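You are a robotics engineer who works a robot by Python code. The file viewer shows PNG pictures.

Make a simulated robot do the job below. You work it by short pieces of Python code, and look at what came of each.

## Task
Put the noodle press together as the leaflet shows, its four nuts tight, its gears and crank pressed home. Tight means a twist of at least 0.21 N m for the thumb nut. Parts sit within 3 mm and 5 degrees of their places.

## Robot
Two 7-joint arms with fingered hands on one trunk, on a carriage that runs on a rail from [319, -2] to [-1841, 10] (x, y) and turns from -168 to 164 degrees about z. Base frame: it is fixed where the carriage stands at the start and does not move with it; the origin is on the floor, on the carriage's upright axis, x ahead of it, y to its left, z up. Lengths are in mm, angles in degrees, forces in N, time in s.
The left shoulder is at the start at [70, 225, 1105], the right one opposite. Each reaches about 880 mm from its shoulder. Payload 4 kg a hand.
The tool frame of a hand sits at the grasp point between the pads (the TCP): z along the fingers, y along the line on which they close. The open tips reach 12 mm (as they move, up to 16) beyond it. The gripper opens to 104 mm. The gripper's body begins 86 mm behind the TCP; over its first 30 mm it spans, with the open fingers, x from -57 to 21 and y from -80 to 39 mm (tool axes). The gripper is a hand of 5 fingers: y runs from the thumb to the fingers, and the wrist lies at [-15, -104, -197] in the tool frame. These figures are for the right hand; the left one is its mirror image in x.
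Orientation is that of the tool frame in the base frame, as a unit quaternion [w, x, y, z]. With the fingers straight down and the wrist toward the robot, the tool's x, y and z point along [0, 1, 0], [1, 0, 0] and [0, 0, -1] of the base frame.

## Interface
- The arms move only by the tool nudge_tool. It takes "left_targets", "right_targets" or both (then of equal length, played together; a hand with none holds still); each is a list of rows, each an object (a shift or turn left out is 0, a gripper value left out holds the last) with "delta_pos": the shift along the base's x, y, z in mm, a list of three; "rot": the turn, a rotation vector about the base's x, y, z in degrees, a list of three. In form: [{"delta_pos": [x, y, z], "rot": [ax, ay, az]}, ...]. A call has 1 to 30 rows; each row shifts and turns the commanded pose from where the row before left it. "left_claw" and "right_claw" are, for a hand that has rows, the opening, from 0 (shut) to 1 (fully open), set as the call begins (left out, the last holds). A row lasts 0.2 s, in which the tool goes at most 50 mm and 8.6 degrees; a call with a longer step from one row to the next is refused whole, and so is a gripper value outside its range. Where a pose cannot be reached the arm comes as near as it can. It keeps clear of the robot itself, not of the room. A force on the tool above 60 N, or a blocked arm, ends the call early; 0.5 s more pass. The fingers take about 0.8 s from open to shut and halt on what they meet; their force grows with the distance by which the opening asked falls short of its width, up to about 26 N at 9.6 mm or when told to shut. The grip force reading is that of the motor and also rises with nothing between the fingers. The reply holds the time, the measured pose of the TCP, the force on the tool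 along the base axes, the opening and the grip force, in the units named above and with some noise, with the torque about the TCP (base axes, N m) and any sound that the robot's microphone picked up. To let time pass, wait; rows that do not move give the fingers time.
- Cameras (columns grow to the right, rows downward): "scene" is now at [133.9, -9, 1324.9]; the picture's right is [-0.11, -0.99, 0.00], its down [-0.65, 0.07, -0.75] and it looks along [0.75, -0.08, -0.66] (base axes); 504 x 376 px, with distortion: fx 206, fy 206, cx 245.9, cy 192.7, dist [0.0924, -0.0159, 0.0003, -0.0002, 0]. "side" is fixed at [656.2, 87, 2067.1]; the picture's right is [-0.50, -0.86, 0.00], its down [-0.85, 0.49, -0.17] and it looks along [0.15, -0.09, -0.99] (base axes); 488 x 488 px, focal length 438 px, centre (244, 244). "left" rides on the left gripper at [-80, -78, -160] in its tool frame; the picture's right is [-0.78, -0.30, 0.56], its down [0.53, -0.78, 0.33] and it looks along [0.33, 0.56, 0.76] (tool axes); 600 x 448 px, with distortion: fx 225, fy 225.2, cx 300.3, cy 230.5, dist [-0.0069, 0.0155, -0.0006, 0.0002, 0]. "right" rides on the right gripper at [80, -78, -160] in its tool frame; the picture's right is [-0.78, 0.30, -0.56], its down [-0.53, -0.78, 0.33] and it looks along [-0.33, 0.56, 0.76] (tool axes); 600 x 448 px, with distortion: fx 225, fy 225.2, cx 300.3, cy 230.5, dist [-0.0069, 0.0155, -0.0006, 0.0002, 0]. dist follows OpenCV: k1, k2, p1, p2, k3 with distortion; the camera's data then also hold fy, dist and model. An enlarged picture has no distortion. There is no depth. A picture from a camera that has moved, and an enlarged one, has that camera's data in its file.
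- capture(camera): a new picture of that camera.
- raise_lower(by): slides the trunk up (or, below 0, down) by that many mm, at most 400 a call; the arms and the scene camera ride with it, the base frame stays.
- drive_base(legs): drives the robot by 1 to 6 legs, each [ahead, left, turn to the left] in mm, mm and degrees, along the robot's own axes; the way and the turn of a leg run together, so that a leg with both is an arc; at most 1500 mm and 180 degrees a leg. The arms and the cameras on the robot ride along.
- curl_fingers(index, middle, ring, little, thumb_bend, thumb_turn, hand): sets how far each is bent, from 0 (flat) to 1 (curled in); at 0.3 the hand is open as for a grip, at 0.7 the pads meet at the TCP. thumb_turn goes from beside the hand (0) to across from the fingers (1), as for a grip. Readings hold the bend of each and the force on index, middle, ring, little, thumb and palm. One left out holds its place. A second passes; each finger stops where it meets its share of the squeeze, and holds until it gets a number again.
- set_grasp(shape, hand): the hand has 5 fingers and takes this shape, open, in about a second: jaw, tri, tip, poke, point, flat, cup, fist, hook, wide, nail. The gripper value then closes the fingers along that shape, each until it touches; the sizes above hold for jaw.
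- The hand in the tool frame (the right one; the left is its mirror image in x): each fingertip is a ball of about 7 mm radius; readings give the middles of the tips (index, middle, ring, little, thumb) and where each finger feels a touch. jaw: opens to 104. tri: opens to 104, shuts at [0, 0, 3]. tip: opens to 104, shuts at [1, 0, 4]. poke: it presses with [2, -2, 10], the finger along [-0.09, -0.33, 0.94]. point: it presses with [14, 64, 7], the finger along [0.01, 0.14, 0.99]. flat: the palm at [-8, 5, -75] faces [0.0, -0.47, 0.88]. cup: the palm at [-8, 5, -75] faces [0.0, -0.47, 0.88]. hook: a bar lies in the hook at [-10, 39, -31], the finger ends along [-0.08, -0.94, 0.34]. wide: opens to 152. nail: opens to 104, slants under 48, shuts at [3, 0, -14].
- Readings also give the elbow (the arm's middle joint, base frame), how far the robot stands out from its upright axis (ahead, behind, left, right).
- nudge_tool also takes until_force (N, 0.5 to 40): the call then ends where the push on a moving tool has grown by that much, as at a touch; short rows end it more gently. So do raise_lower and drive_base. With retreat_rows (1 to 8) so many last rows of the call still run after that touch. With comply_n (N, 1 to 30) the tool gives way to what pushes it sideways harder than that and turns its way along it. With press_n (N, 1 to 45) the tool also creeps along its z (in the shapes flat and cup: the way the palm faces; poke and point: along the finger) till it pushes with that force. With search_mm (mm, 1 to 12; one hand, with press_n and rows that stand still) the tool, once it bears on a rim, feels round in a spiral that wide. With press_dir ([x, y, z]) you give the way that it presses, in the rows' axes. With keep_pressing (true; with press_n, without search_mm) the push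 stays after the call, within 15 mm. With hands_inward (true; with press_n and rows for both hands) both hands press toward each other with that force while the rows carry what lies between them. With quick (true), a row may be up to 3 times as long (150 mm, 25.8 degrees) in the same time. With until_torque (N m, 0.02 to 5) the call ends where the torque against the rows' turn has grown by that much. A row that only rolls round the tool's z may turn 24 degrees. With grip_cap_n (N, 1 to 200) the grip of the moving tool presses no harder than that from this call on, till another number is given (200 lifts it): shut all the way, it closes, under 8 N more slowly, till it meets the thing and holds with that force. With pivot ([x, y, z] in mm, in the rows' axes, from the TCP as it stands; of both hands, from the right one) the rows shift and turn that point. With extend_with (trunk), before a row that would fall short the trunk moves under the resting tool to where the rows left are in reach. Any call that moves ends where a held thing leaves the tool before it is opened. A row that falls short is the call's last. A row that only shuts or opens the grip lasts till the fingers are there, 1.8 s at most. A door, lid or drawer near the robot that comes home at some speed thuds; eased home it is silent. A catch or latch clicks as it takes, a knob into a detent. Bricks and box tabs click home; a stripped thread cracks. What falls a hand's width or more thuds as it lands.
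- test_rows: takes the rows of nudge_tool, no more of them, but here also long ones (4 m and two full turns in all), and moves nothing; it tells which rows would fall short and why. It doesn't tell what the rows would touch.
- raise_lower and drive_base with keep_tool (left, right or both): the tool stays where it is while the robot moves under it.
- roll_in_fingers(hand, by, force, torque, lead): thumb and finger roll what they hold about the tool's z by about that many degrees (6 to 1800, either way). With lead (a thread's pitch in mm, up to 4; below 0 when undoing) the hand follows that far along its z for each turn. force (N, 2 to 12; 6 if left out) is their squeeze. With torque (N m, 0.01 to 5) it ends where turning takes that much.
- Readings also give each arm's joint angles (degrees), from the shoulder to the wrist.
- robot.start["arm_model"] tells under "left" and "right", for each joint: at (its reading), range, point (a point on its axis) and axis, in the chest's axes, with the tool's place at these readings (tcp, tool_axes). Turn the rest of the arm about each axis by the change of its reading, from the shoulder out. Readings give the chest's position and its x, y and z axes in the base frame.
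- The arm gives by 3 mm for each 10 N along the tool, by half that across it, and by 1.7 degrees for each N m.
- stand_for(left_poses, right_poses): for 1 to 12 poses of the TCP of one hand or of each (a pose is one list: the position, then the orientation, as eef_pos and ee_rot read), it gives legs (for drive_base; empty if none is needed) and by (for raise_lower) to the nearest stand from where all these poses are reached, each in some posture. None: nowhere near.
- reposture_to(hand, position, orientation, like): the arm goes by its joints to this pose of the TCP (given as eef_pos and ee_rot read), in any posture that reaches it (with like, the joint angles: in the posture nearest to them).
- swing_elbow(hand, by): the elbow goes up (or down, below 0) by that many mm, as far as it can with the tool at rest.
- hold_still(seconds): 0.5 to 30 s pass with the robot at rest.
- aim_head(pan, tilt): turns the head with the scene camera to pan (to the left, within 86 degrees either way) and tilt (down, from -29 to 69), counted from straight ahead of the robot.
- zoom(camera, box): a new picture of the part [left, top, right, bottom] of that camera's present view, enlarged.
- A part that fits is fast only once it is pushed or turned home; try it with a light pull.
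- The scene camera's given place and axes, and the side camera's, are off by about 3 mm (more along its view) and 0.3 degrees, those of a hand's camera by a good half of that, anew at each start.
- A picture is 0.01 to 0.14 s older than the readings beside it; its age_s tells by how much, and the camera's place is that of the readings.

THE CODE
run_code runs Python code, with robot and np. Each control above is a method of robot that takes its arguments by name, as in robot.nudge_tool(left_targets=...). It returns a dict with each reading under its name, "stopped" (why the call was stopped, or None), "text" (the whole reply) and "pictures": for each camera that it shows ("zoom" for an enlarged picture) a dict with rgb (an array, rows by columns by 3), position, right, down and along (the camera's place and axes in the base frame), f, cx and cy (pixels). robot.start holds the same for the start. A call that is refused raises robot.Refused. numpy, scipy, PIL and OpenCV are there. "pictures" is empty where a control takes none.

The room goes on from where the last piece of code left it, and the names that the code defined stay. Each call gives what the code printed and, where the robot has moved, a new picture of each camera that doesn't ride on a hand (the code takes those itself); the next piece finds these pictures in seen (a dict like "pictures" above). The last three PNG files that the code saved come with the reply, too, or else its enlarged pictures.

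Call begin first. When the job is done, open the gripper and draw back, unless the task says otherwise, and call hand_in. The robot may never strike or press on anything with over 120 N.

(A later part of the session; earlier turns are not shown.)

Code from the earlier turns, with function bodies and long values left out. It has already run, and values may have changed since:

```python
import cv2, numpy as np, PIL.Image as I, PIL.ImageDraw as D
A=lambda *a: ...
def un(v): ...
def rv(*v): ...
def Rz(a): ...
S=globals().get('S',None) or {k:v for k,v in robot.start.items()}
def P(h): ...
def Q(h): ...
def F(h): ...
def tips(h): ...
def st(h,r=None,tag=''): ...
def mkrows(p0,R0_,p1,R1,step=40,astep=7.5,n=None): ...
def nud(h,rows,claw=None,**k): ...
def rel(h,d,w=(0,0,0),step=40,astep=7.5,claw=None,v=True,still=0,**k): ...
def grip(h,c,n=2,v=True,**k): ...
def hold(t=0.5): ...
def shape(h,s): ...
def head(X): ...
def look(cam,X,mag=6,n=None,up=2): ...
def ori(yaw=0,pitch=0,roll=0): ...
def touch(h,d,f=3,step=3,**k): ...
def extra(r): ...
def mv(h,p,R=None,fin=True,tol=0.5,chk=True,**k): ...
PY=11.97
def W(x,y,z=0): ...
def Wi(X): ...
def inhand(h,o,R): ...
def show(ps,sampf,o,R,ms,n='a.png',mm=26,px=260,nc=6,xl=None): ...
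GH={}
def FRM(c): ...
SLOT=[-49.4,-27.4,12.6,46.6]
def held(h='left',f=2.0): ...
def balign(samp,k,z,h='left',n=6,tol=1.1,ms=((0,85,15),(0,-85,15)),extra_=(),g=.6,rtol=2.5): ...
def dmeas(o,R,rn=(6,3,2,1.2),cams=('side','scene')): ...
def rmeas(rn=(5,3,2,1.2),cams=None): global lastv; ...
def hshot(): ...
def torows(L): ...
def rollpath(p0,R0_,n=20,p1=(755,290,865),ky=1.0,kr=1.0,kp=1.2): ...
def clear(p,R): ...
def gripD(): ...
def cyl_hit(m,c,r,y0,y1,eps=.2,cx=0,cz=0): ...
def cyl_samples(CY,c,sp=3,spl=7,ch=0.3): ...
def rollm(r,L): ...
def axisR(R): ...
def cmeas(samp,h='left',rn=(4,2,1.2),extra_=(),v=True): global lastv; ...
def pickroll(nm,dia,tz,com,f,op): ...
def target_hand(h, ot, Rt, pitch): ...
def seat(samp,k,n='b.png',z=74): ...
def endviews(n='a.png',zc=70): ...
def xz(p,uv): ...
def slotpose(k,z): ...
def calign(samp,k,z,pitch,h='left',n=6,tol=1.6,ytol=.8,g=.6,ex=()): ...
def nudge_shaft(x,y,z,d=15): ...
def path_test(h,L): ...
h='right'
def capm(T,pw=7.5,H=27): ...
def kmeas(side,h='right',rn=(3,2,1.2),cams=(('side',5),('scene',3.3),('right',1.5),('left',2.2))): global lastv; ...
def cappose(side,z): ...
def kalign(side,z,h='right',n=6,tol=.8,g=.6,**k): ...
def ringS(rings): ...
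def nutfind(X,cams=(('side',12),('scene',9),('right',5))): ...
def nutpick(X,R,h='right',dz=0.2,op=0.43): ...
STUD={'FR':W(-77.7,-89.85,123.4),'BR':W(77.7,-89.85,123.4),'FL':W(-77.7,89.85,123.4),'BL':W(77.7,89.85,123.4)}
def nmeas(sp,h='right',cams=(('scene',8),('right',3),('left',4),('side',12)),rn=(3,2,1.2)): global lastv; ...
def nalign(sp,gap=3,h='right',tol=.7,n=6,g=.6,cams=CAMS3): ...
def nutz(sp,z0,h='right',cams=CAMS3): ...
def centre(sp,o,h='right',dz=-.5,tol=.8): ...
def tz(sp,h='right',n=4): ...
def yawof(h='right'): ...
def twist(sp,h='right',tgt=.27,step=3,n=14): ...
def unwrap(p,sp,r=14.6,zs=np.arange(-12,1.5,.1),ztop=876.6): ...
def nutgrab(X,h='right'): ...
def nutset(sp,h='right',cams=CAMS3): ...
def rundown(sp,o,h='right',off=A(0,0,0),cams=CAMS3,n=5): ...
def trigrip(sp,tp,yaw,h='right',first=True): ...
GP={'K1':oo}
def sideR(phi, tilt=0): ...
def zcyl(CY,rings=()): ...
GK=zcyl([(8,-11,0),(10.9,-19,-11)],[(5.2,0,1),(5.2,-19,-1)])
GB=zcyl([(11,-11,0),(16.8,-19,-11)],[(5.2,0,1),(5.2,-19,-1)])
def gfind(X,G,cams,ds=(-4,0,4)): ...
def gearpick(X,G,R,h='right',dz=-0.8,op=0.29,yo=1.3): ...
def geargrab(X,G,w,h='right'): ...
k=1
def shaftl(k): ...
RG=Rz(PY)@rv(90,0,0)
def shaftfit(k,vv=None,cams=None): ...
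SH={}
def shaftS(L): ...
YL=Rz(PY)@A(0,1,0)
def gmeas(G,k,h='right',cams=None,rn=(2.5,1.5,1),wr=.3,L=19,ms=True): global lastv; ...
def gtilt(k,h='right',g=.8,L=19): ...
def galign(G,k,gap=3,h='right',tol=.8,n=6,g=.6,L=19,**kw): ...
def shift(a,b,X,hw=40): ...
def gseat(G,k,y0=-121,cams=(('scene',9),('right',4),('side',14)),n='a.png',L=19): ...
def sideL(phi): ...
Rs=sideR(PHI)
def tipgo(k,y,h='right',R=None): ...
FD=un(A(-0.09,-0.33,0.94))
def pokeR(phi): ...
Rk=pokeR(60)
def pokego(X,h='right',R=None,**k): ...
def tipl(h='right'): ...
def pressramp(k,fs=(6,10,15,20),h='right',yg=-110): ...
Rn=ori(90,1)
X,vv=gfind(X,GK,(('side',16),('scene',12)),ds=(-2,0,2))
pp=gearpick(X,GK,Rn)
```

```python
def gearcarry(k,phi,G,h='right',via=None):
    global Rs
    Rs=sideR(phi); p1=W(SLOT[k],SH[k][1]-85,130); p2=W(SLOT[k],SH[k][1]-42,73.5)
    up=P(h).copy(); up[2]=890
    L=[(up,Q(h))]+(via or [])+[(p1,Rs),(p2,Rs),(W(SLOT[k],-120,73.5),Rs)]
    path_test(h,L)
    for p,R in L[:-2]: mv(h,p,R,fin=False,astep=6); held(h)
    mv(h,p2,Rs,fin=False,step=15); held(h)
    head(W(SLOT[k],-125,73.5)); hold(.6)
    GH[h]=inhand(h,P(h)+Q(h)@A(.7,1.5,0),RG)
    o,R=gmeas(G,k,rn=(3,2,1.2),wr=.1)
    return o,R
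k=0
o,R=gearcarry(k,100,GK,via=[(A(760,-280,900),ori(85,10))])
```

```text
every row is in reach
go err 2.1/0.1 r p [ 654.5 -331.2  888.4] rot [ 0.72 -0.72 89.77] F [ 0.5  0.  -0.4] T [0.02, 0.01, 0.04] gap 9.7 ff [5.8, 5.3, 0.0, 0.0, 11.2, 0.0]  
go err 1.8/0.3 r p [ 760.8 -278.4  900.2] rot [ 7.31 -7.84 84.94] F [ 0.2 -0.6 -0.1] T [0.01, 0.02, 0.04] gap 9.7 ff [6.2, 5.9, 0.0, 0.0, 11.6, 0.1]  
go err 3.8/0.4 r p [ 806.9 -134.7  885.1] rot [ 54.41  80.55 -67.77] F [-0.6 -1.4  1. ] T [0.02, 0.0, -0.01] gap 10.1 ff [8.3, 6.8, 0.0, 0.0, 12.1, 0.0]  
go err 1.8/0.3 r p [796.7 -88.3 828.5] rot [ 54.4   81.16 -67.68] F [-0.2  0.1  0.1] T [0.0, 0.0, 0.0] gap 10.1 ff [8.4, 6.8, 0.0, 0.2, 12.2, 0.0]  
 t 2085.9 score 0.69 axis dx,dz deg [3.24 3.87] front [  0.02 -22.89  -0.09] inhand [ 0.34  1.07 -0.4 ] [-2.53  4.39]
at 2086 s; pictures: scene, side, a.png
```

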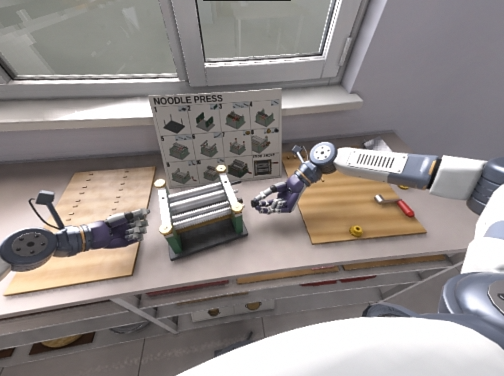

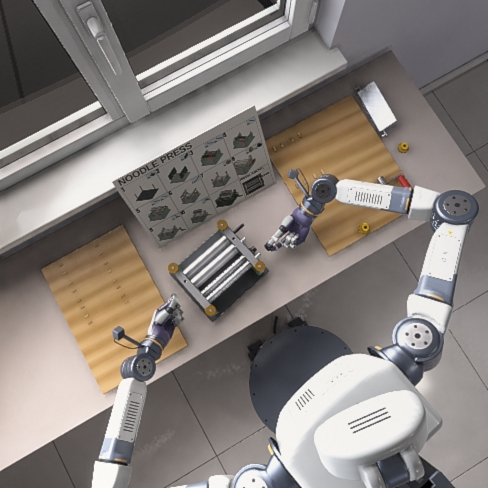

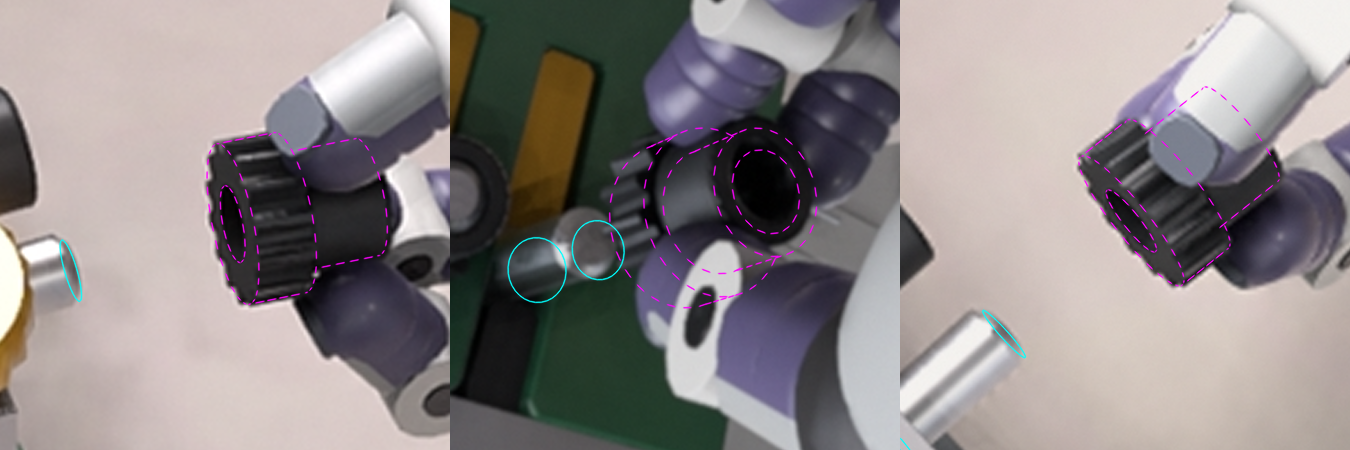

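```python
gtilt(k,g=.85)
CS=(('scene',8),('side',12))
ok=galign(GK,k,cams=CS); print(ok)
if ok:
    r=touch(h,YL*24,f=4,step=1.5); r2=hold(.6); st(h,r2); print(Wi(P(h)))
    o,R=gmeas(GK,k)
```

```text
t 2087.8 score 0.81 axis dx,dz deg [1.02 0.71] front [  0.31 -22.74   2.24] inhand [-0.62 -0.2  -1.08] [-3.1  4.5]
 t 2090.0 score 0.68 axis dx,dz deg [1.43 0.33] front [-0.36 -3.71  0.89] inhand [-1.02  0.31 -1.18] [-3.58  4.2 ]
 t 2091.9 score 0.63 axis dx,dz deg [ 2.56 -0.24] front [ 0.65 -2.83 -0.45] inhand [-1.23 -0.51 -1.22] [-4.63  3.82]
True
touch r p [791.  -55.5 827.9] rot [ 50.28  79.23 -67.17] F [1.3 0.9 1.3] T [-0.01, -0.01, -0.01] gap 9.7 ff [8.0, 6.9, 0.0, 0.0, 13.2, 0.0] STOP stopped in row 11 (right hand): the force on the tool changed by as much as was asked; the commanded pose now lies on the row's line, as far along as the tool got 
 r p [790.9 -55.5 827.9] rot [ 50.28  79.23 -67.17] F ('mean', [0.71, 0.89, 1.69]) T [-0.02, 0.01, -0.02] gap 9.8 ff [8.3, 6.5, 0.0, 0.0, 13.3, 0.1]  
[ -49.76 -127.98   72.5 ]
 t 2095.2 score 0.46 axis dx,dz deg [ 4.66 -3.94] front [ 0.33  8.16 -1.11] inhand [-1.34 -0.87 -2.94] [-7.66  0.56]
at 2095 s; pictures: scene, side, a.png
```

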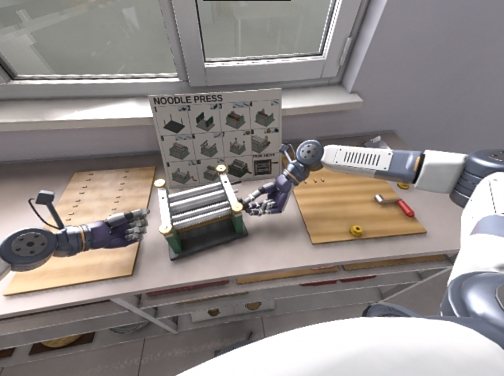

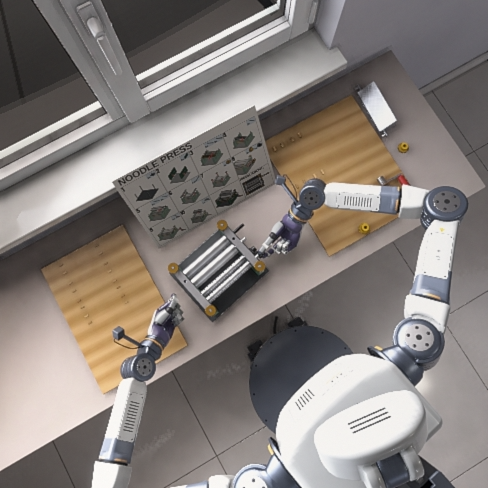

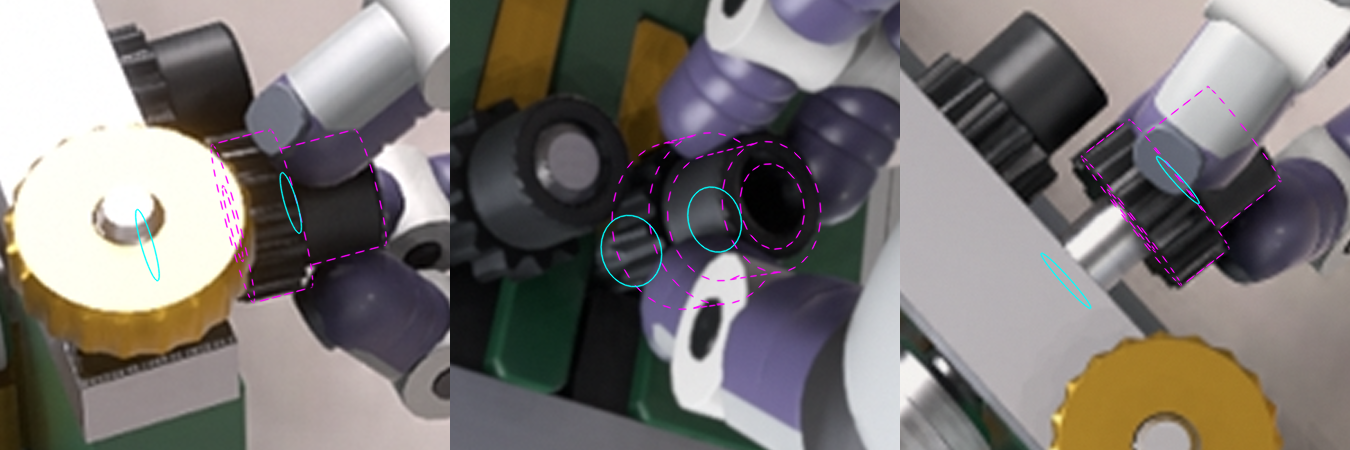

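```python
o,R=gmeas(GK,k,cams=CS,wr=.15)
gtilt(k,g=.6,L=14); r=hold(.5); st(h,r)
r=touch(h,YL*12,f=4,step=1); r2=hold(.6); st(h,r2); print(Wi(P(h)))
o,R=gmeas(GK,k,cams=CS)
show([look('side',W(-38,-112,73.5),16,None,1),look('right',W(-38,-112,73.5),5,None,1)],None,W(-38,-112,73.5),RG,((0,0,0),),'b.png',px=600,nc=4,mm=24)
```

```text
t 2095.2 score 0.53 axis dx,dz deg [ 4.   -5.89] front [ 0.14  8.09 -0.34] inhand [-1.56 -2.26 -3.06] [-7.35 -1.48]
 r p [790.8 -55.5 827.4] rot [ 50.39  82.7  -63.94] F ('mean', [1.8, 0.51, 2.23]) T [0.05, -0.03, -0.05] gap 9.7 ff [8.4, 5.7, 0.0, 0.0, 13.4, 0.1]  
touch r p [792.1 -53.1 828.8] rot [ 50.39  82.7  -63.94] F [ 1.7 -0.7  0.3] T [0.01, 0.0, 0.01] gap 9.6 ff [8.4, 6.7, 0.1, 0.1, 12.9, 0.0] STOP stopped in row 6 (right hand): the force on the tool changed by as much as was asked; the commanded pose now lies on the row's line, as far along as the tool got 
 r p [792.1 -53.  828.8] rot [ 50.39  82.7  -63.94] F ('mean', [0.32, -0.17, 0.73]) T [0.04, 0.01, 0.04] gap 9.6 ff [8.3, 6.7, 0.0, 0.0, 12.8, 0.0]  
[ -48.06 -125.79   73.4 ]
 t 2099.6 score 0.49 axis dx,dz deg [ 2.72 -5.49] front [-0.11  9.51  1.09] inhand [-3.33 -2.53 -3.53] [-8.78 -4.15]
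at 2100 s; pictures: scene, side, a.png, b.png
```

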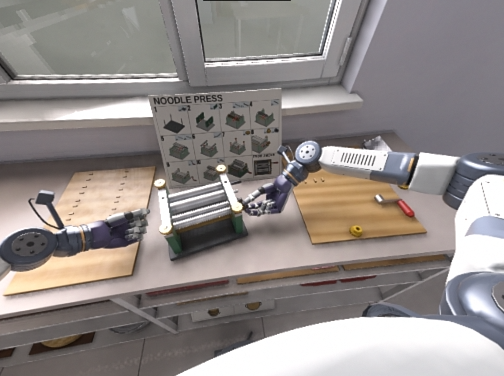

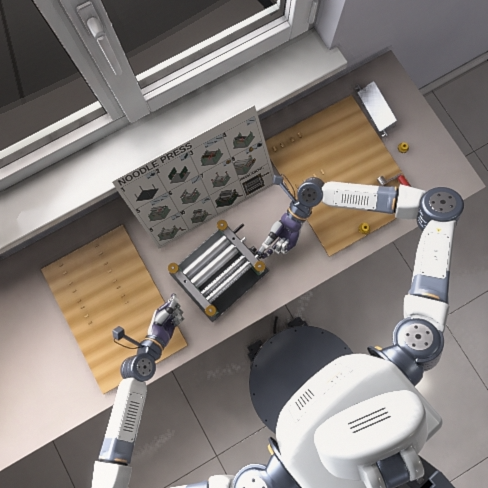

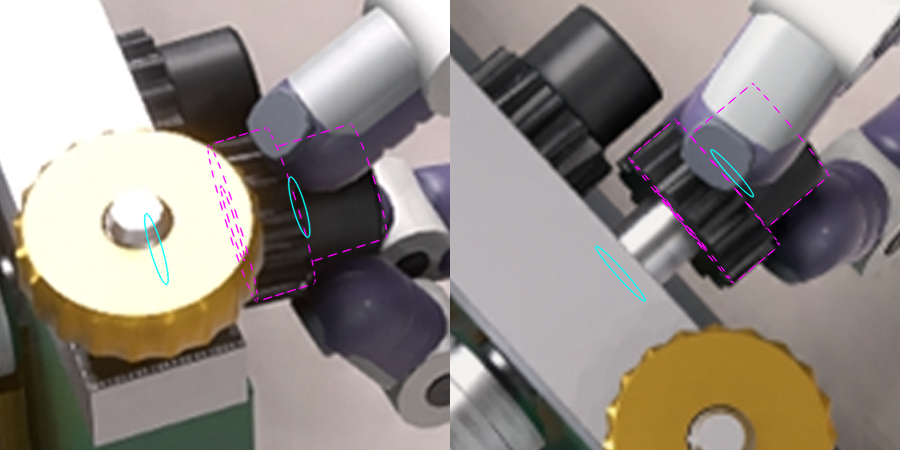

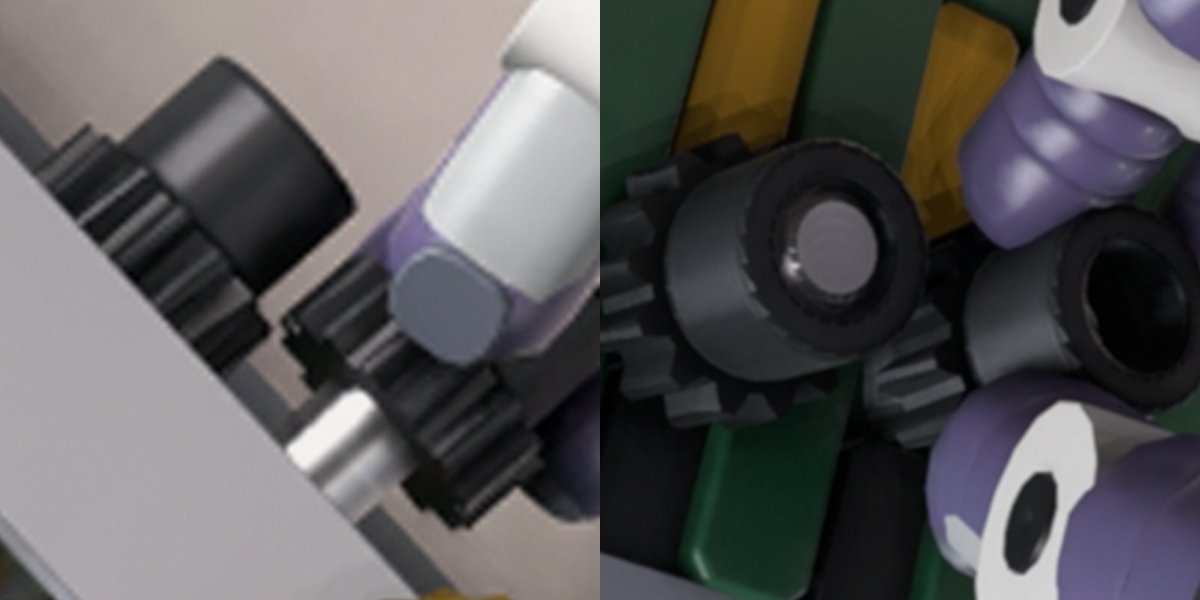

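```python
def wiggle(k,seq=(14,-14),f=3.5,h='right',ygoal=-120):
    for a in seq:
        y=Wi(P(h))[1]; piv=W(SH[k][0],y,SH[k][2])-P(h)
        r=nud(h,mkrows(A(0,0,0),np.eye(3),A(0,0,0),rv(YL*a),n=8),press_n=f,press_dir=[float(x) for x in YL],pivot=[float(x) for x in piv])
        print(a,Wi(P(h))-A(SH[k][0],0,SH[k][2]),Rz(-PY)@F(h),S[h+'_finger forces'],r['stopped'],extra(r))
        if Wi(P(h))[1]>ygoal or r['stopped']: break
wiggle(k,(14,),ygoal=-119)
show([look('side',W(-38,-112,73.5),16,None,1),look('right',W(-38,-112,73.5),5,None,1)],None,W(-38,-112,73.5),RG,((0,0,0),),'b.png',px=600,nc=4,mm=24)
```

```text
14 [   0.3  -125.13   -1.16] [ 2.34 -4.38  0.3 ] [6.8, 6.0, 0.0, 0.1, 12.9, 0.0] None
at 2102 s; pictures: scene, side, b.png
```

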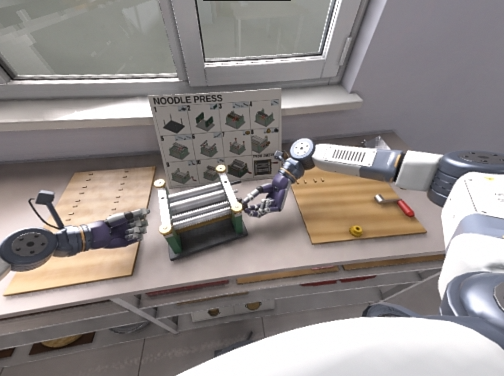

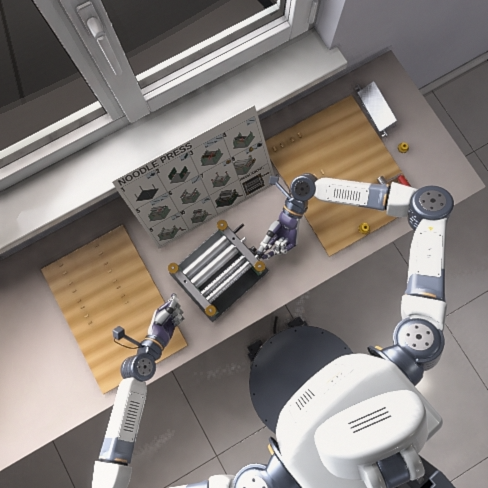

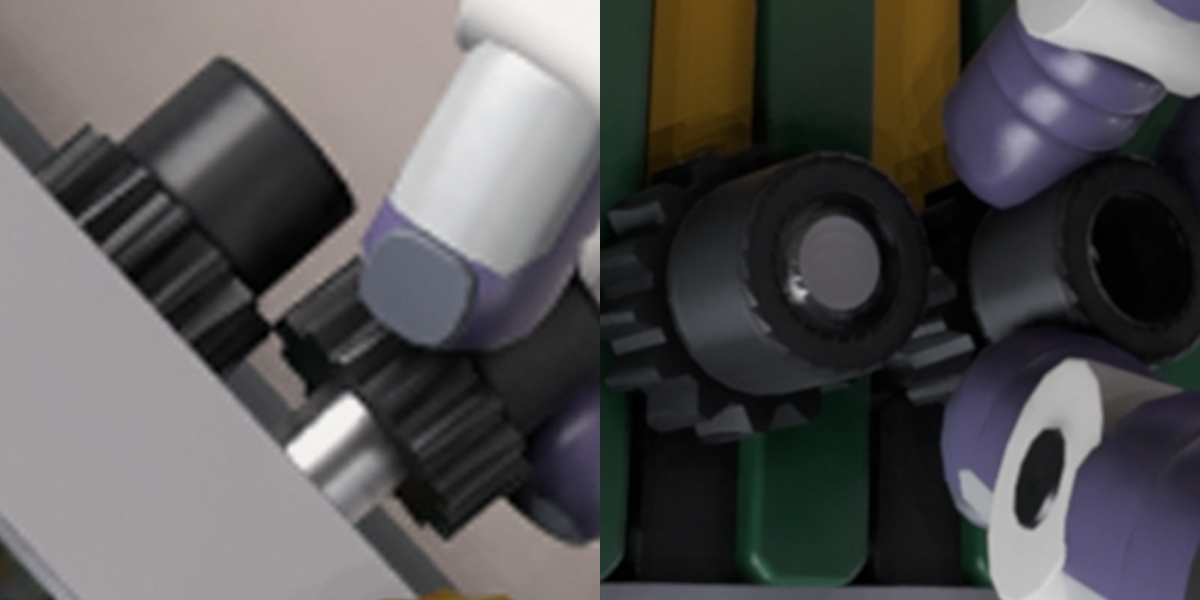

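```python
def jog(k,ds,f=3.5,h='right',ygoal=-121):
    for d in ds:
        r=nud(h,mkrows(A(0,0,0),np.eye(3),Rz(PY)@A(d[0],0,d[1]),np.eye(3),n=5),press_n=f,press_dir=[float(x) for x in YL])
        print(d,Wi(P(h))-A(SH[k][0],0,SH[k][2]),Rz(-PY)@F(h),S[h+'_finger forces'],r['stopped'],extra(r))
        if Wi(P(h))[1]>ygoal or r['stopped']: break
jog(k,[(1.5,0),(1.5,0),(0,-1.5),(-1.5,0),(0,3)],ygoal=-122.5)
show([look('side',W(-38,-112,73.5),16,None,1),look('right',W(-38,-112,73.5),5,None,1)],None,W(-38,-112,73.5),RG,((0,0,0),),'b.png',px=600,nc=4,mm=24)
```

```text
(1.5, 0) [   1.94 -124.14   -0.16] [-1.04 -3.46  2.5 ] [8.3, 7.4, 0.0, 0.1, 13.3, 0.0] None 
(1.5, 0) [   2.24 -123.7    -0.36] [-2.93 -4.18  3.1 ] [7.4, 7.6, 0.0, 0.0, 13.8, 0.1] None 
(0, -1.5) [   3.03 -125.29   -1.96] [-3.18 -3.93  4.6 ] [5.8, 7.8, 0.0, 0.0, 13.9, 0.1] None 
(-1.5, 0) [   1.47 -123.94   -1.36] [ 0.26 -2.61  2.5 ] [6.6, 6.1, 0.0, 0.1, 13.3, 0.1] None 
(0, 3) [   1.21 -123.27    0.04] [-2.45 -1.93  0.7 ] [7.4, 7.6, 0.0, 0.0, 12.3, 0.1] None
at 2108 s; pictures: scene, side, b.png
```

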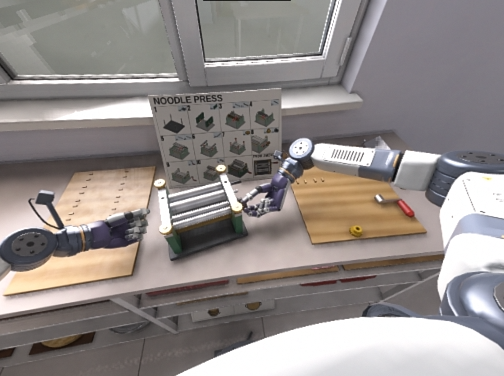

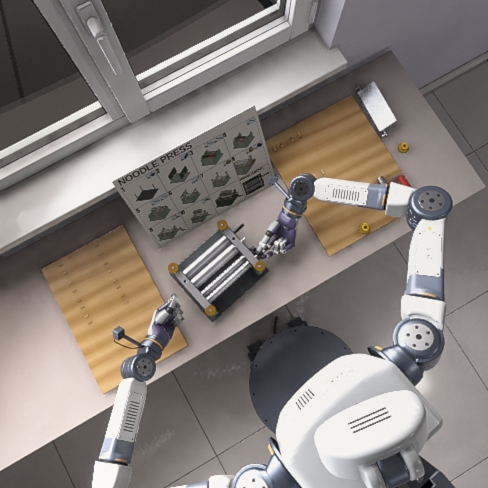

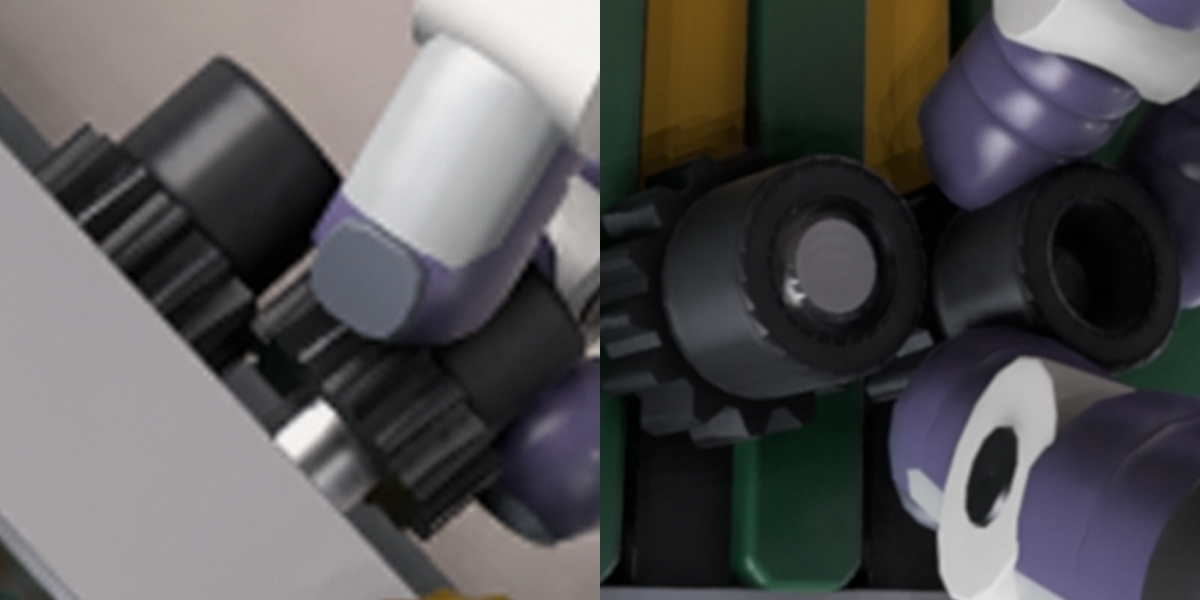

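```python
rel(h,-YL*1.5,step=1,v=False)
grip(h,0.25,n=4)
rel(h,-YL*45,step=7); hold(.6)
vv=gseat(GK,k,y0=-127)
```

```text
grip r p [791.3 -50.5 829.1] rot [ 42.19  91.54 -73.33] F ('mean', [-0.05, -0.26, 0.04]) T [0.04, 0.06, -0.01] gap 27.4 ff [0.0, 0.1, 0.1, 0.1, 0.1, 0.0]  
rel r p [802.  -94.1 829.5] rot [ 42.14  91.76 -73.52] F [-0.3  0.4  0.7] T [-0.01, 0.03, 0.01] gap 27.4 ff [0.0, 0.0, 0.0, 0.0, 0.0, 0.0]  
gear 0 score 0.48 outer face [   1.04 -125.97    0.3 ]
at 2113 s; pictures: scene, side, a.png
```

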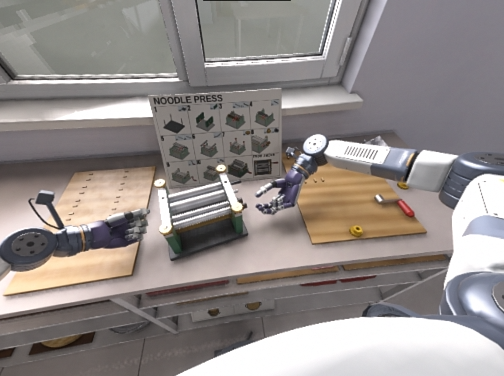

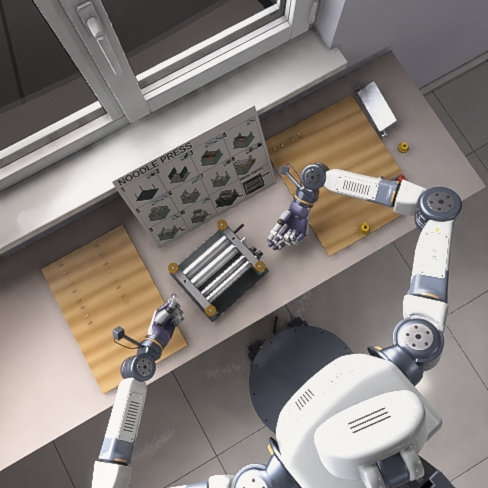

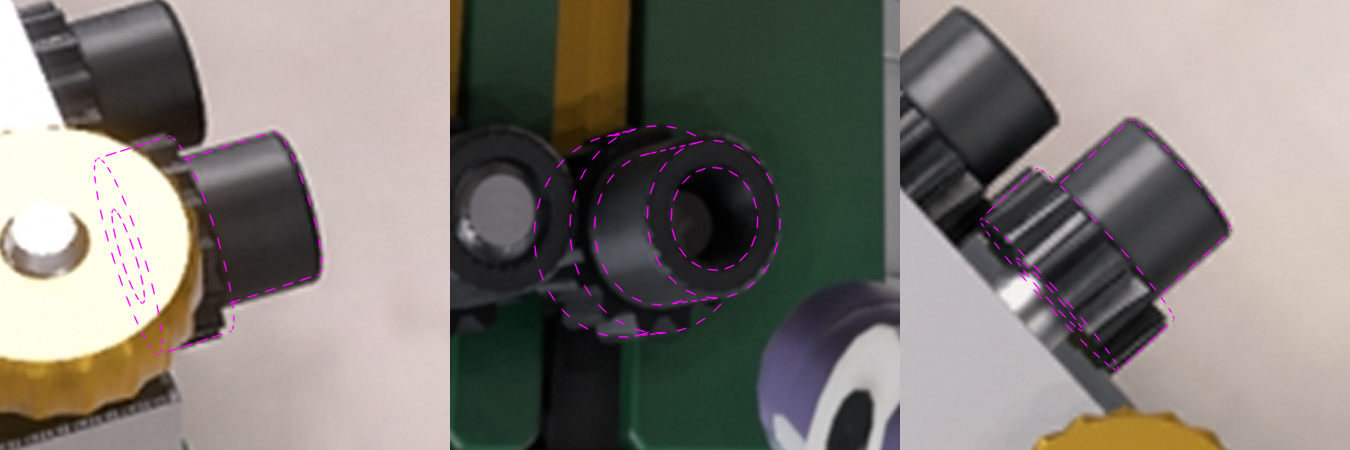

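```python
def pokehome(k,y0,off=(0,5.5),fs=(6,10,14),h='right',phi=60):
    global Rk
    Rk=pokeR(phi)
    if S[h+'_shape']!='poke': shape(h,'poke'); hold(.5)
    pokego(W(SH[k][0]+off[0],y0-35,SH[k][2]+off[1]),fin=False)
    pokego(W(SH[k][0]+off[0],y0-12,SH[k][2]+off[1]),step=10,tol=.7); hold(.6); print(tipl()-SH[k])
    r=touch(h,YL*(SH[k][1]-y0+12),f=3,step=1); r=hold(.5); print(tipl()-SH[k],S['right_touch'][0])
    pressramp(k,fs)
    rel(h,-YL*12,step=3,v=False); rel(h,-YL*35,step=15,v=False); hold(.5)
pokehome(k,-126,off=(0.5,5.5))
vv=gseat(GK,k)
```

```text
poke r p [801.8 -94.2 829.6] rot [ 42.14  91.76 -73.52] F [0.3 0.  0.5] T [-0.01, 0.0, 0.02] gap 0.0 ff [0.0, 0.1, 0.0, 0.0, 0.0, 0.0]  
go err 0.5/0.2 r p [796.2 -90.7 833.2] rot [ 70.14  37.21 -51.04] F [ 0.1 -1.1 -0.1] T [0.03, 0.01, -0.02] gap 0.0 ff [0.1, 0.0, 0.0, 0.0, 0.0, 0.0]  
fine 4 err [0.28 0.07 0.38]/0.18 r p [792.  -68.5 833.6] rot [ 70.08  37.13 -51.06] F [ 0.8 -0.3  0.1] T [0.03, 0.0, 0.01] gap 0.0 ff [0.0, 0.1, 0.0, 0.0, 0.1, 0.0]  
[  0.76 -17.89   5.89]
touch r p [790.1 -57.5 832.2] rot [ 70.08  37.13 -51.06] F [0.3 0.2 0.4] T [0.0, -0.03, 0.02] gap 0.0 ff [0.3, 0.0, 0.0, 0.0, 0.0, 0.1] STOP stopped in row 15 (right hand): the force on the tool changed by as much as was asked; the commanded pose now lies on the row's line, as far along as the tool got 
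[ 0.79 -6.31  3.8 ] [1.8, -2.8, 9.0]
6 F [ 0.54 -5.14  0.42] FL [-1.02  0.01  0.1 ] tip [ 1.48 -7.05  2.46] gear [-0.19 -0.16] nut [-0.01  0.01] None heard: snap
10 F [-0.27 -9.24 -0.08] FL [ 0.65  0.17 -0.3 ] tip [ 2.05 -6.87  2.56] gear [ 0.4  -0.17] nut [-0.02  0.01] None 
14 F [ -0.06 -13.26   0.34] FL [-0.63 -0.07  0.1 ] tip [ 2.22 -5.58  1.66] gear [ 0.37 -0.13] nut [-0.03  0.03] None 
gear 0 score 0.48 outer face [   1.04 -120.15    0.32]
at 2134 s; pictures: scene, side, a.png
```

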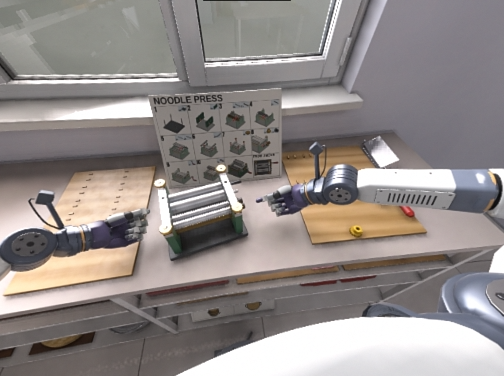

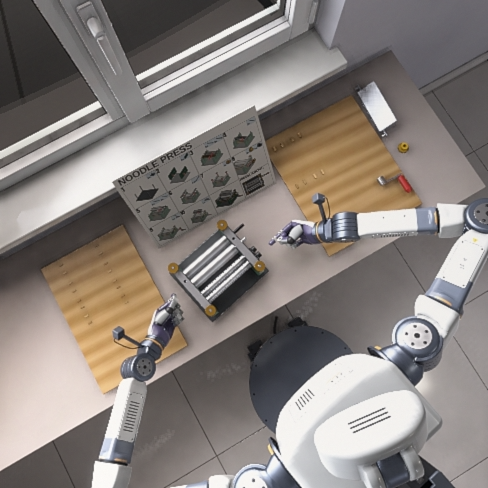

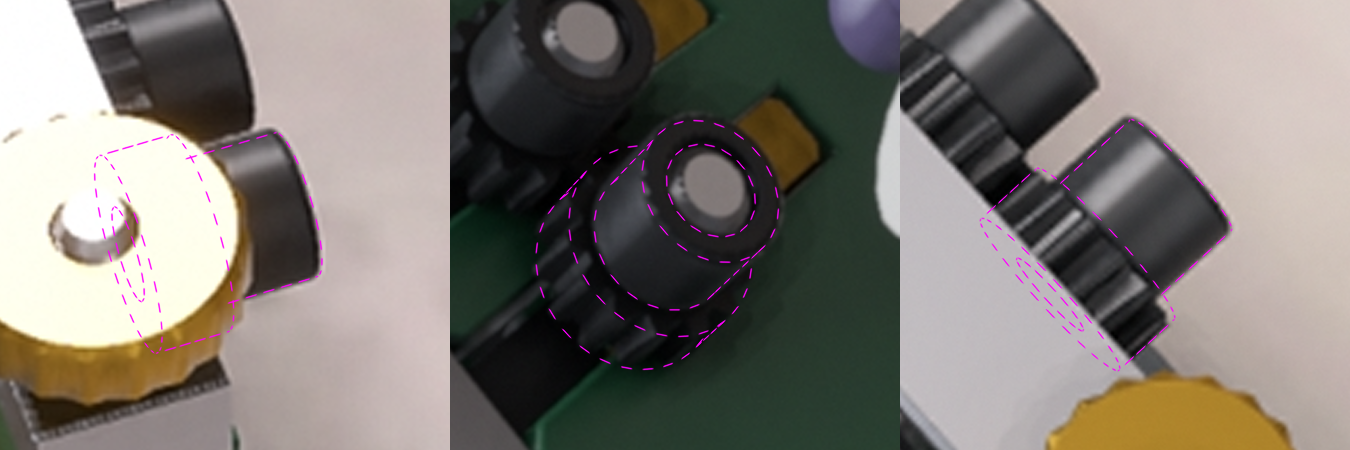

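```python
X=GP['B1']; Rn=ori(85,1)
path_test(h,[(A(800,-280,900),ori(80,10)),(X+A(0,0,70),Rn),(X,Rn)])
mv(h,A(800,-280,900),ori(80,10),fin=False)
shape(h,'tri'); head(X)
pp=gearpick(X,GB,Rn,dz=0.6,op=0.34,yo=0.6)
if np.linalg.norm(P(h)-pp)<2.2: geargrab(X,GB,21)
```

```text
every row is in reach
go err 2.3/0.3 r p [ 802.1 -281.   899.9] rot [ 7.05 -8.47 79.98] F [-0.5 -0.3  0.1] T [0.02, 0.0, -0.03] gap 0.0 ff [0.1, 0.0, 0.0, 0.1, 0.0, 0.1]  
tri r p [ 802.1 -280.8  899.8] rot [ 7.13 -8.19 79.88] F [ 0.  -0.1 -0.4] T [0.02, 0.01, -0.02] gap 96.2 ff [0.1, 0.0, 0.0, 0.0, 0.0, 0.0]  
go err 2.1/0.3 r p [ 704.7 -371.9  828.1] rot [ 0.8  -0.62 85.3 ] F [ 0.1  0.7 -0.1] T [0.02, 0.04, -0.02] gap 37.1 ff [0.1, 0.0, 0.0, 0.1, 0.0, 0.1]  
go err 2.1/0.6 r p [ 706.4 -370.6  787.6] rot [ 0.18 -0.71 84.73] F [-0.3  0.   0. ] T [-0.01, -0.01, 0.02] gap 35.9 ff [0.0, 0.1, 0.0, 0.1, 0.0, 0.0]  
fine 2 err [-0.22  0.61 -1.03]/0.19 r p [ 705.1 -371.1  785.1] rot [ 0.8  -0.8  85.18] F [-0.1  0.4  0.3] T [-0.03, -0.02, 0.04] gap 35.9 ff [0.1, 0.1, 0.1, 0.0, 0.0, 0.0]  
trk n [93] mad 0.31 score 0.54
hand cam says [-0.73 -0.22  0.  ]
touch r p [ 705.7 -371.9  769.7] rot [ 0.8  -0.8  85.18] F [-1.  -0.8  1.3] T [-0.02, 0.02, 0.02] gap 35.9 ff [0.0, 0.0, 0.1, 0.0, 0.1, 0.0]  
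centre err [ 0.85  0.02 -0.33]
err [ 0.85  0.02 -0.33] [[ 698.61 -346.35  767.05]
 [ 715.62 -348.17  766.13]
 [ 703.96 -397.17  766.14]]
grip r p [ 705.7 -371.8  769.9] rot [ 0.8  -0.8  85.18] F ('mean', [-0.03, 0.11, 0.06]) T [0.01, 0.01, -0.03] gap 14.9 ff [1.7, 1.3, 0.1, 0.0, 2.9, 0.0]  
[[  9.4  13.2   4.3]
 [ -8.8  14.2   4.3]
 [  0.3 -18.5   2.1]] [[6.3, 8.2, 3.3], [-7.1, 7.6, 4.1], None, None, [1.5, -10.9, 2.9]]
grip r p [ 705.8 -371.9  769.8] rot [ 0.8  -0.8  85.18] F ('mean', [-0.15, 0.14, 0.16]) T [0.0, -0.01, 0.01] gap 13.8 ff [6.8, 6.1, 0.0, 0.0, 11.9, 0.0]  
[[  8.7  11.2   4. ]
 [ -8.7  12.5   4.3]
 [  0.2 -16.5   3.2]] [[6.0, 7.2, 3.3], [-7.3, 9.2, 4.7], None, None, [1.2, -10.8, 2.8]]
rel r p [ 704.9 -372.1  793.9] rot [ 0.8  -0.8  85.18] F [ 0.9 -0.9  0.1] T [0.02, -0.04, 0.01] gap 13.8 ff [6.8, 6.1, 0.0, 0.1, 11.9, 0.0]  
trk n [54, 47] mad 0.37 score 0.46
[ 705.42 -372.83  792.86] [  4.16   2.48 -18.3 ] [-0.47 -0.62  1.03]
at 2153 s; pictures: scene, side, a.png
```

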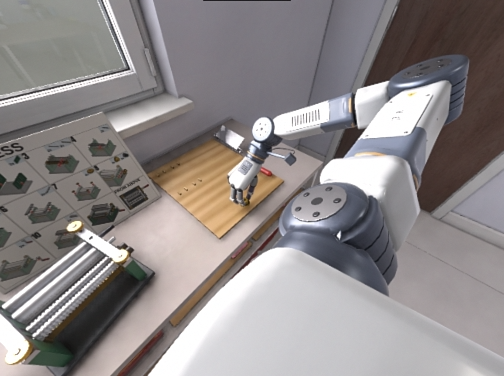

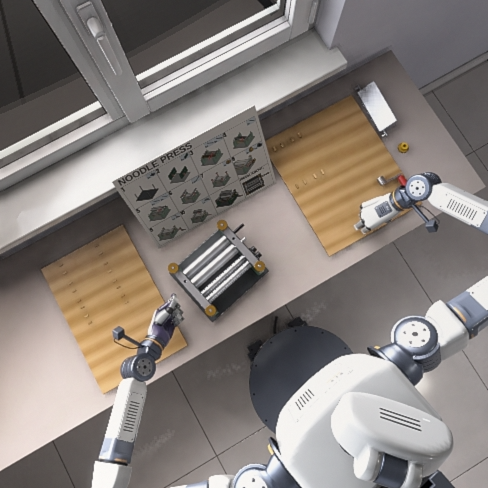

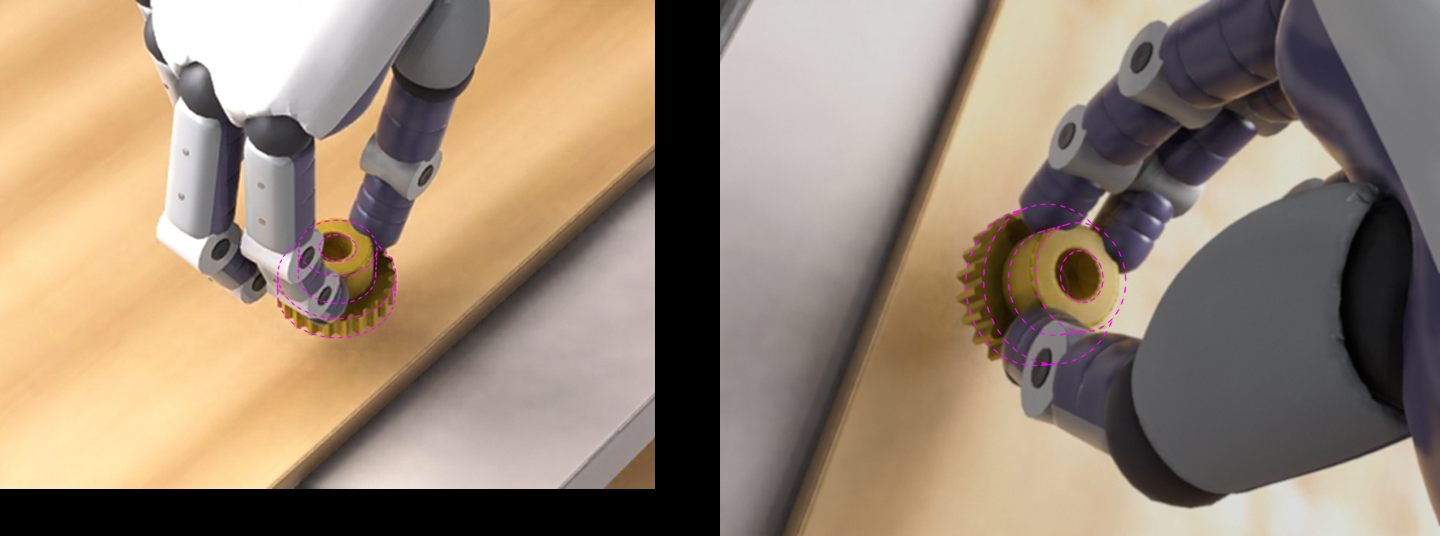

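```python
k=2
o,R=gearcarry(k,85,GB,via=[(A(780,-290,900),ori(85,10))])
o,R=gmeas(GB,k,cams=CS,wr=.1); 
```

```text
every row is in reach
go err 0.9/0.1 r p [ 704.5 -371.6  889.6] rot [ 0.71 -0.89 85.18] F [-0.8 -0.6  0. ] T [0.0, -0.03, -0.02] gap 13.8 ff [6.8, 6.1, 0.1, 0.1, 11.7, 0.0]  
go err 2.6/0.4 r p [ 780.9 -289.3  902.3] rot [ 7.67 -7.85 85.05] F [-0.5  0.4 -0.3] T [0.0, 0.02, -0.04] gap 13.8 ff [6.7, 6.1, 0.0, 0.0, 11.7, 0.0]  
go err 2.2/0.2 r p [ 865.9 -118.4  884.5] rot [ 62.92  71.49 -56.64] F [ 0.3 -0.1  1. ] T [0.0, -0.01, 0.02] gap 13.8 ff [6.7, 6.1, 0.0, 0.0, 11.5, 0.0]  
go err 2.6/0.4 r p [861.4 -76.5 829.4] rot [ 62.94  70.92 -56.57] F [-0.5 -0.3 -0.1] T [-0.01, -0.03, -0.04] gap 13.8 ff [6.8, 6.2, 0.2, 0.1, 11.5, 0.0]  
 t 2165.1 score 0.79 axis dx,dz deg [0.22 0.71] front [  1.1  -22.33   1.24] inhand [-1.31 -0.21  2.13] [-0.34  1.03]
 t 2165.1 score 0.90 axis dx,dz deg [0.01 0.66] front [  0.95 -22.26   1.52] inhand [-1.36 -0.51  2.2 ] [-0.13  1.  ]
at 2165 s; pictures: scene, side, a.png
```

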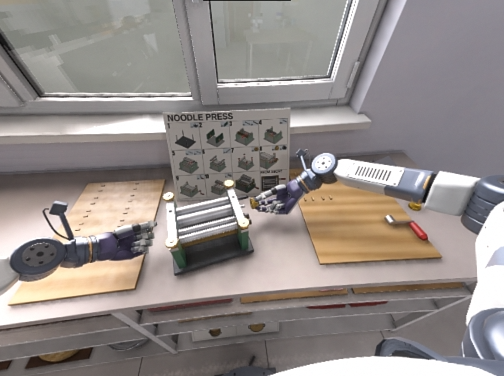

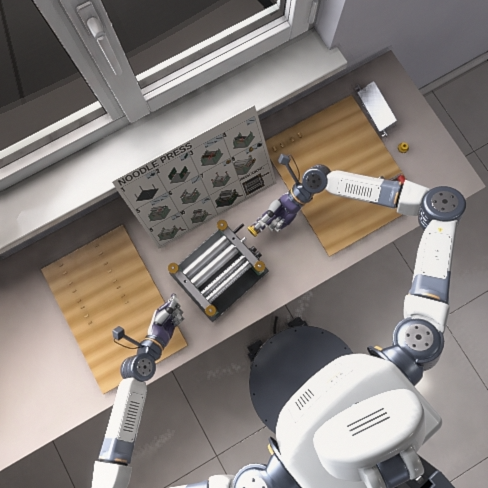

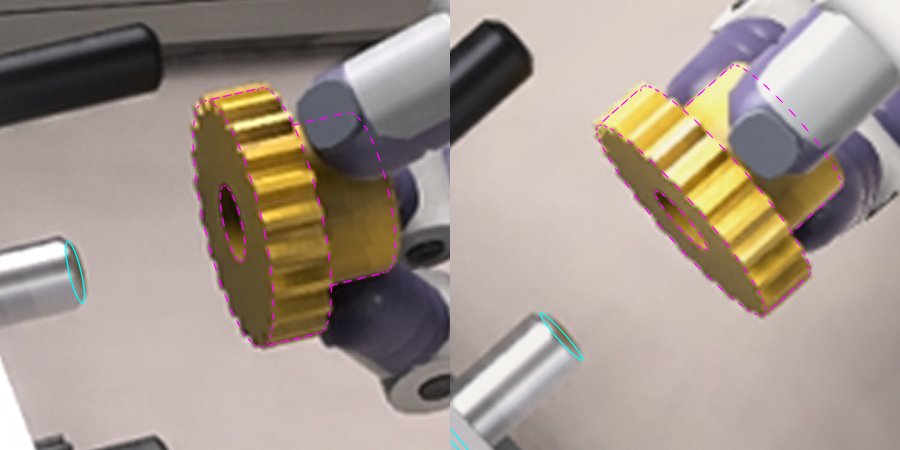

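```python
ok=galign(GB,k,cams=CS); print(ok)
if ok:
    r=touch(h,YL*25,f=4,step=1.5); r2=hold(.6); st(h,r2); print(Wi(P(h)))
    o,R=gmeas(GB,k,cams=CS)
    if Wi(o)[1]>-123.5:
        pressramp(k,(6,9))
        o,R=gmeas(GB,k)
```

```text
t 2165.1 score 0.90 axis dx,dz deg [0.06 0.67] front [  0.97 -22.27   1.46] inhand [-1.36 -0.45  2.19] [-0.18  1.01]
 t 2167.4 score 0.86 axis dx,dz deg [0.07 0.72] front [-0.56 -3.84 -1.06] inhand [-0.83  1.04  2.07] [-0.12  1.06]
 t 2169.1 score 0.85 axis dx,dz deg [0.13 2.27] front [-0.25 -2.98 -1.03] inhand [-0.16  0.27  2.98] [-0.23  2.61]
 t 2170.8 score 0.85 axis dx,dz deg [-1.69  0.32] front [-0.67 -2.8  -0.13] inhand [-0.51  0.01  1.93] [1.75 0.83]
True
touch r p [851.8 -34.5 828.3] rot [ 62.85  70.83 -56.76] F [ 0.7 -3.4  1.3] T [-0.05, 0.03, -0.03] gap 12.9 ff [6.9, 6.4, 0.0, 0.1, 13.0, 0.1]  heard: snap
 r p [852.  -34.6 828.3] rot [ 62.97  70.77 -56.88] F ('mean', [0.36, -2.89, 0.71]) T [-0.04, -0.02, 0.0] gap 12.7 ff [6.5, 6.2, 0.1, 0.0, 12.7, 0.0]  
[  14.35 -120.21   72.9 ]
 t 2175.4 score 0.54 axis dx,dz deg [-0.59  2.37] front [ 1.13 19.54 -0.22] inhand [-0.63  0.77  0.89] [0.55 2.88]
6 F [-0.39 -5.14  0.69] FL [-0.47  0.2   0.7 ] tip [ 12.4    4.29 -12.01] gear [0.25 0.07] nut [-0.02  0.01] None 
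9 F [-0.71 -8.64  1.05] FL [-0.24 -0.15  0.6 ] tip [ 11.23   1.72 -11.12] gear [0.47 0.07] nut [-0.01 -0.02] None 
 t 2178.9 score 0.46 axis dx,dz deg [ 0.05 -6.86] front [ 1.61 16.78 -0.84] inhand [ 0.55 -2.07  0.35] [ 0.67 -6.69]
at 2179 s; pictures: scene, side, a.png
```

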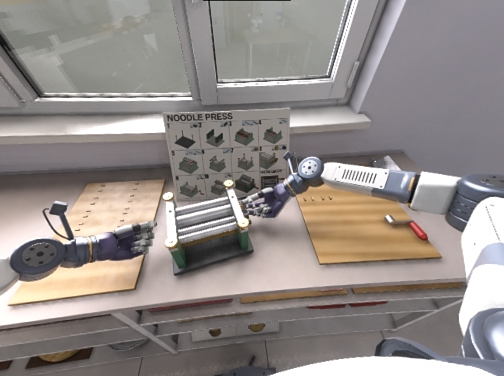

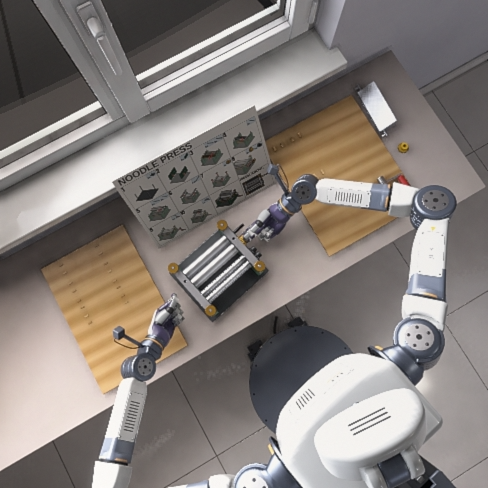

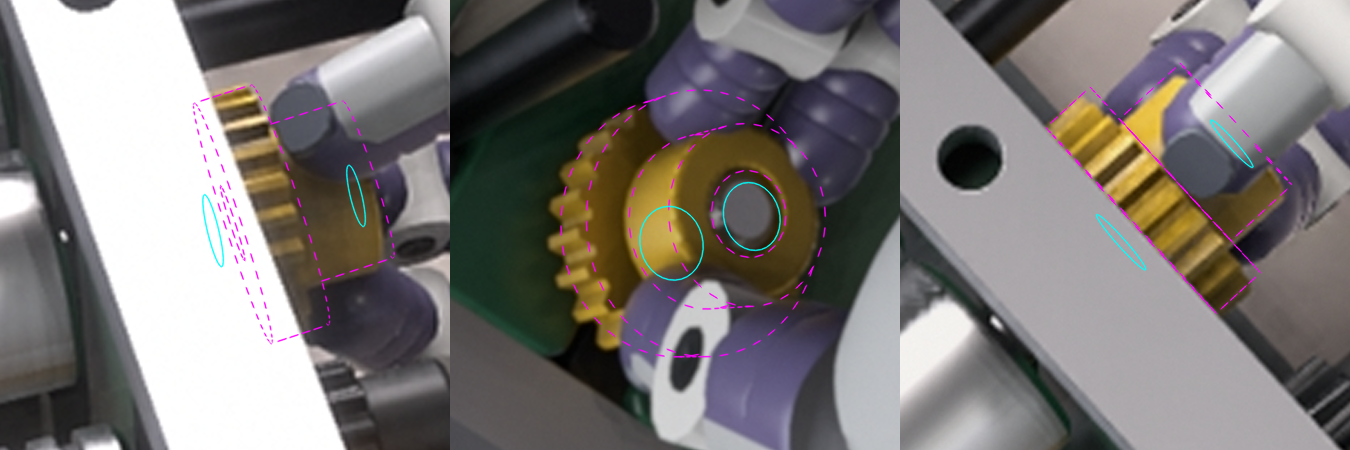

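```python
def pulltest(h='right',fmax=3.5,n=12):
    for i in range(n):
        rel(h,-YL*1.5,step=.75,v=False); r=hold(.5); Fm=Rz(-PY)@A(r[h+'_mean force']); print(Wi(P(h))[1].round(1),Fm,extra(r))
        if Fm[1]>fmax or Wi(P(h))[1]<-200: break
    return Fm
Fm=pulltest(n=9)
rel(h,YL*2,step=1,v=False)
grip(h,0.33,n=4)
rel(h,-YL*50,step=8); hold(.6)
vv=gseat(GB,k,n='b.png')
X=GP['B2']; Rn=ori(65,1)
path_test(h,[(A(840,-300,920),ori(80,10)),(X+A(0,0,120),Rn),(X,Rn)])
```

```text
-122.4 [-0.08 -5.76 -0.68] 
-122.5 [ 0.05 -3.8  -0.31] 
-122.6 [-0.42 -2.28 -0.11] 
-121.4 [0.42 0.51 2.53] 
-121.9 [-0.16  1.96  1.09] 
-121.9 [0.79 2.31 0.04] 
-122.3 [ 1.1   5.41 -0.93] 
grip r p [851.8 -39.5 827.6] rot [ 63.07  71.06 -56.6 ] F ('mean', [0.02, 0.88, -0.08]) T [0.01, 0.0, -0.01] gap 33.9 ff [0.0, 0.0, 0.0, 0.0, 0.0, 0.0]  
rel r p [862.7 -88.  828.3] rot [ 63.07  71.06 -56.6 ] F [ 0.9  0.2 -0.3] T [-0.06, -0.01, -0.01] gap 33.9 ff [0.1, 0.0, 0.1, 0.0, 0.1, 0.0]  
gear 2 score 0.55 outer face [   1.08 -120.75    0.45]
right hand would fall short: row 2, 3 (row 2: the arm is stretched; short by 4.0 mm and 0.0 degrees; the last pose is in reach with the trunk moved by -150.0 mm; with extend_with the robot looks for a place from which the rows are in reach)
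at 2193 s; pictures: scene, side, b.png
```

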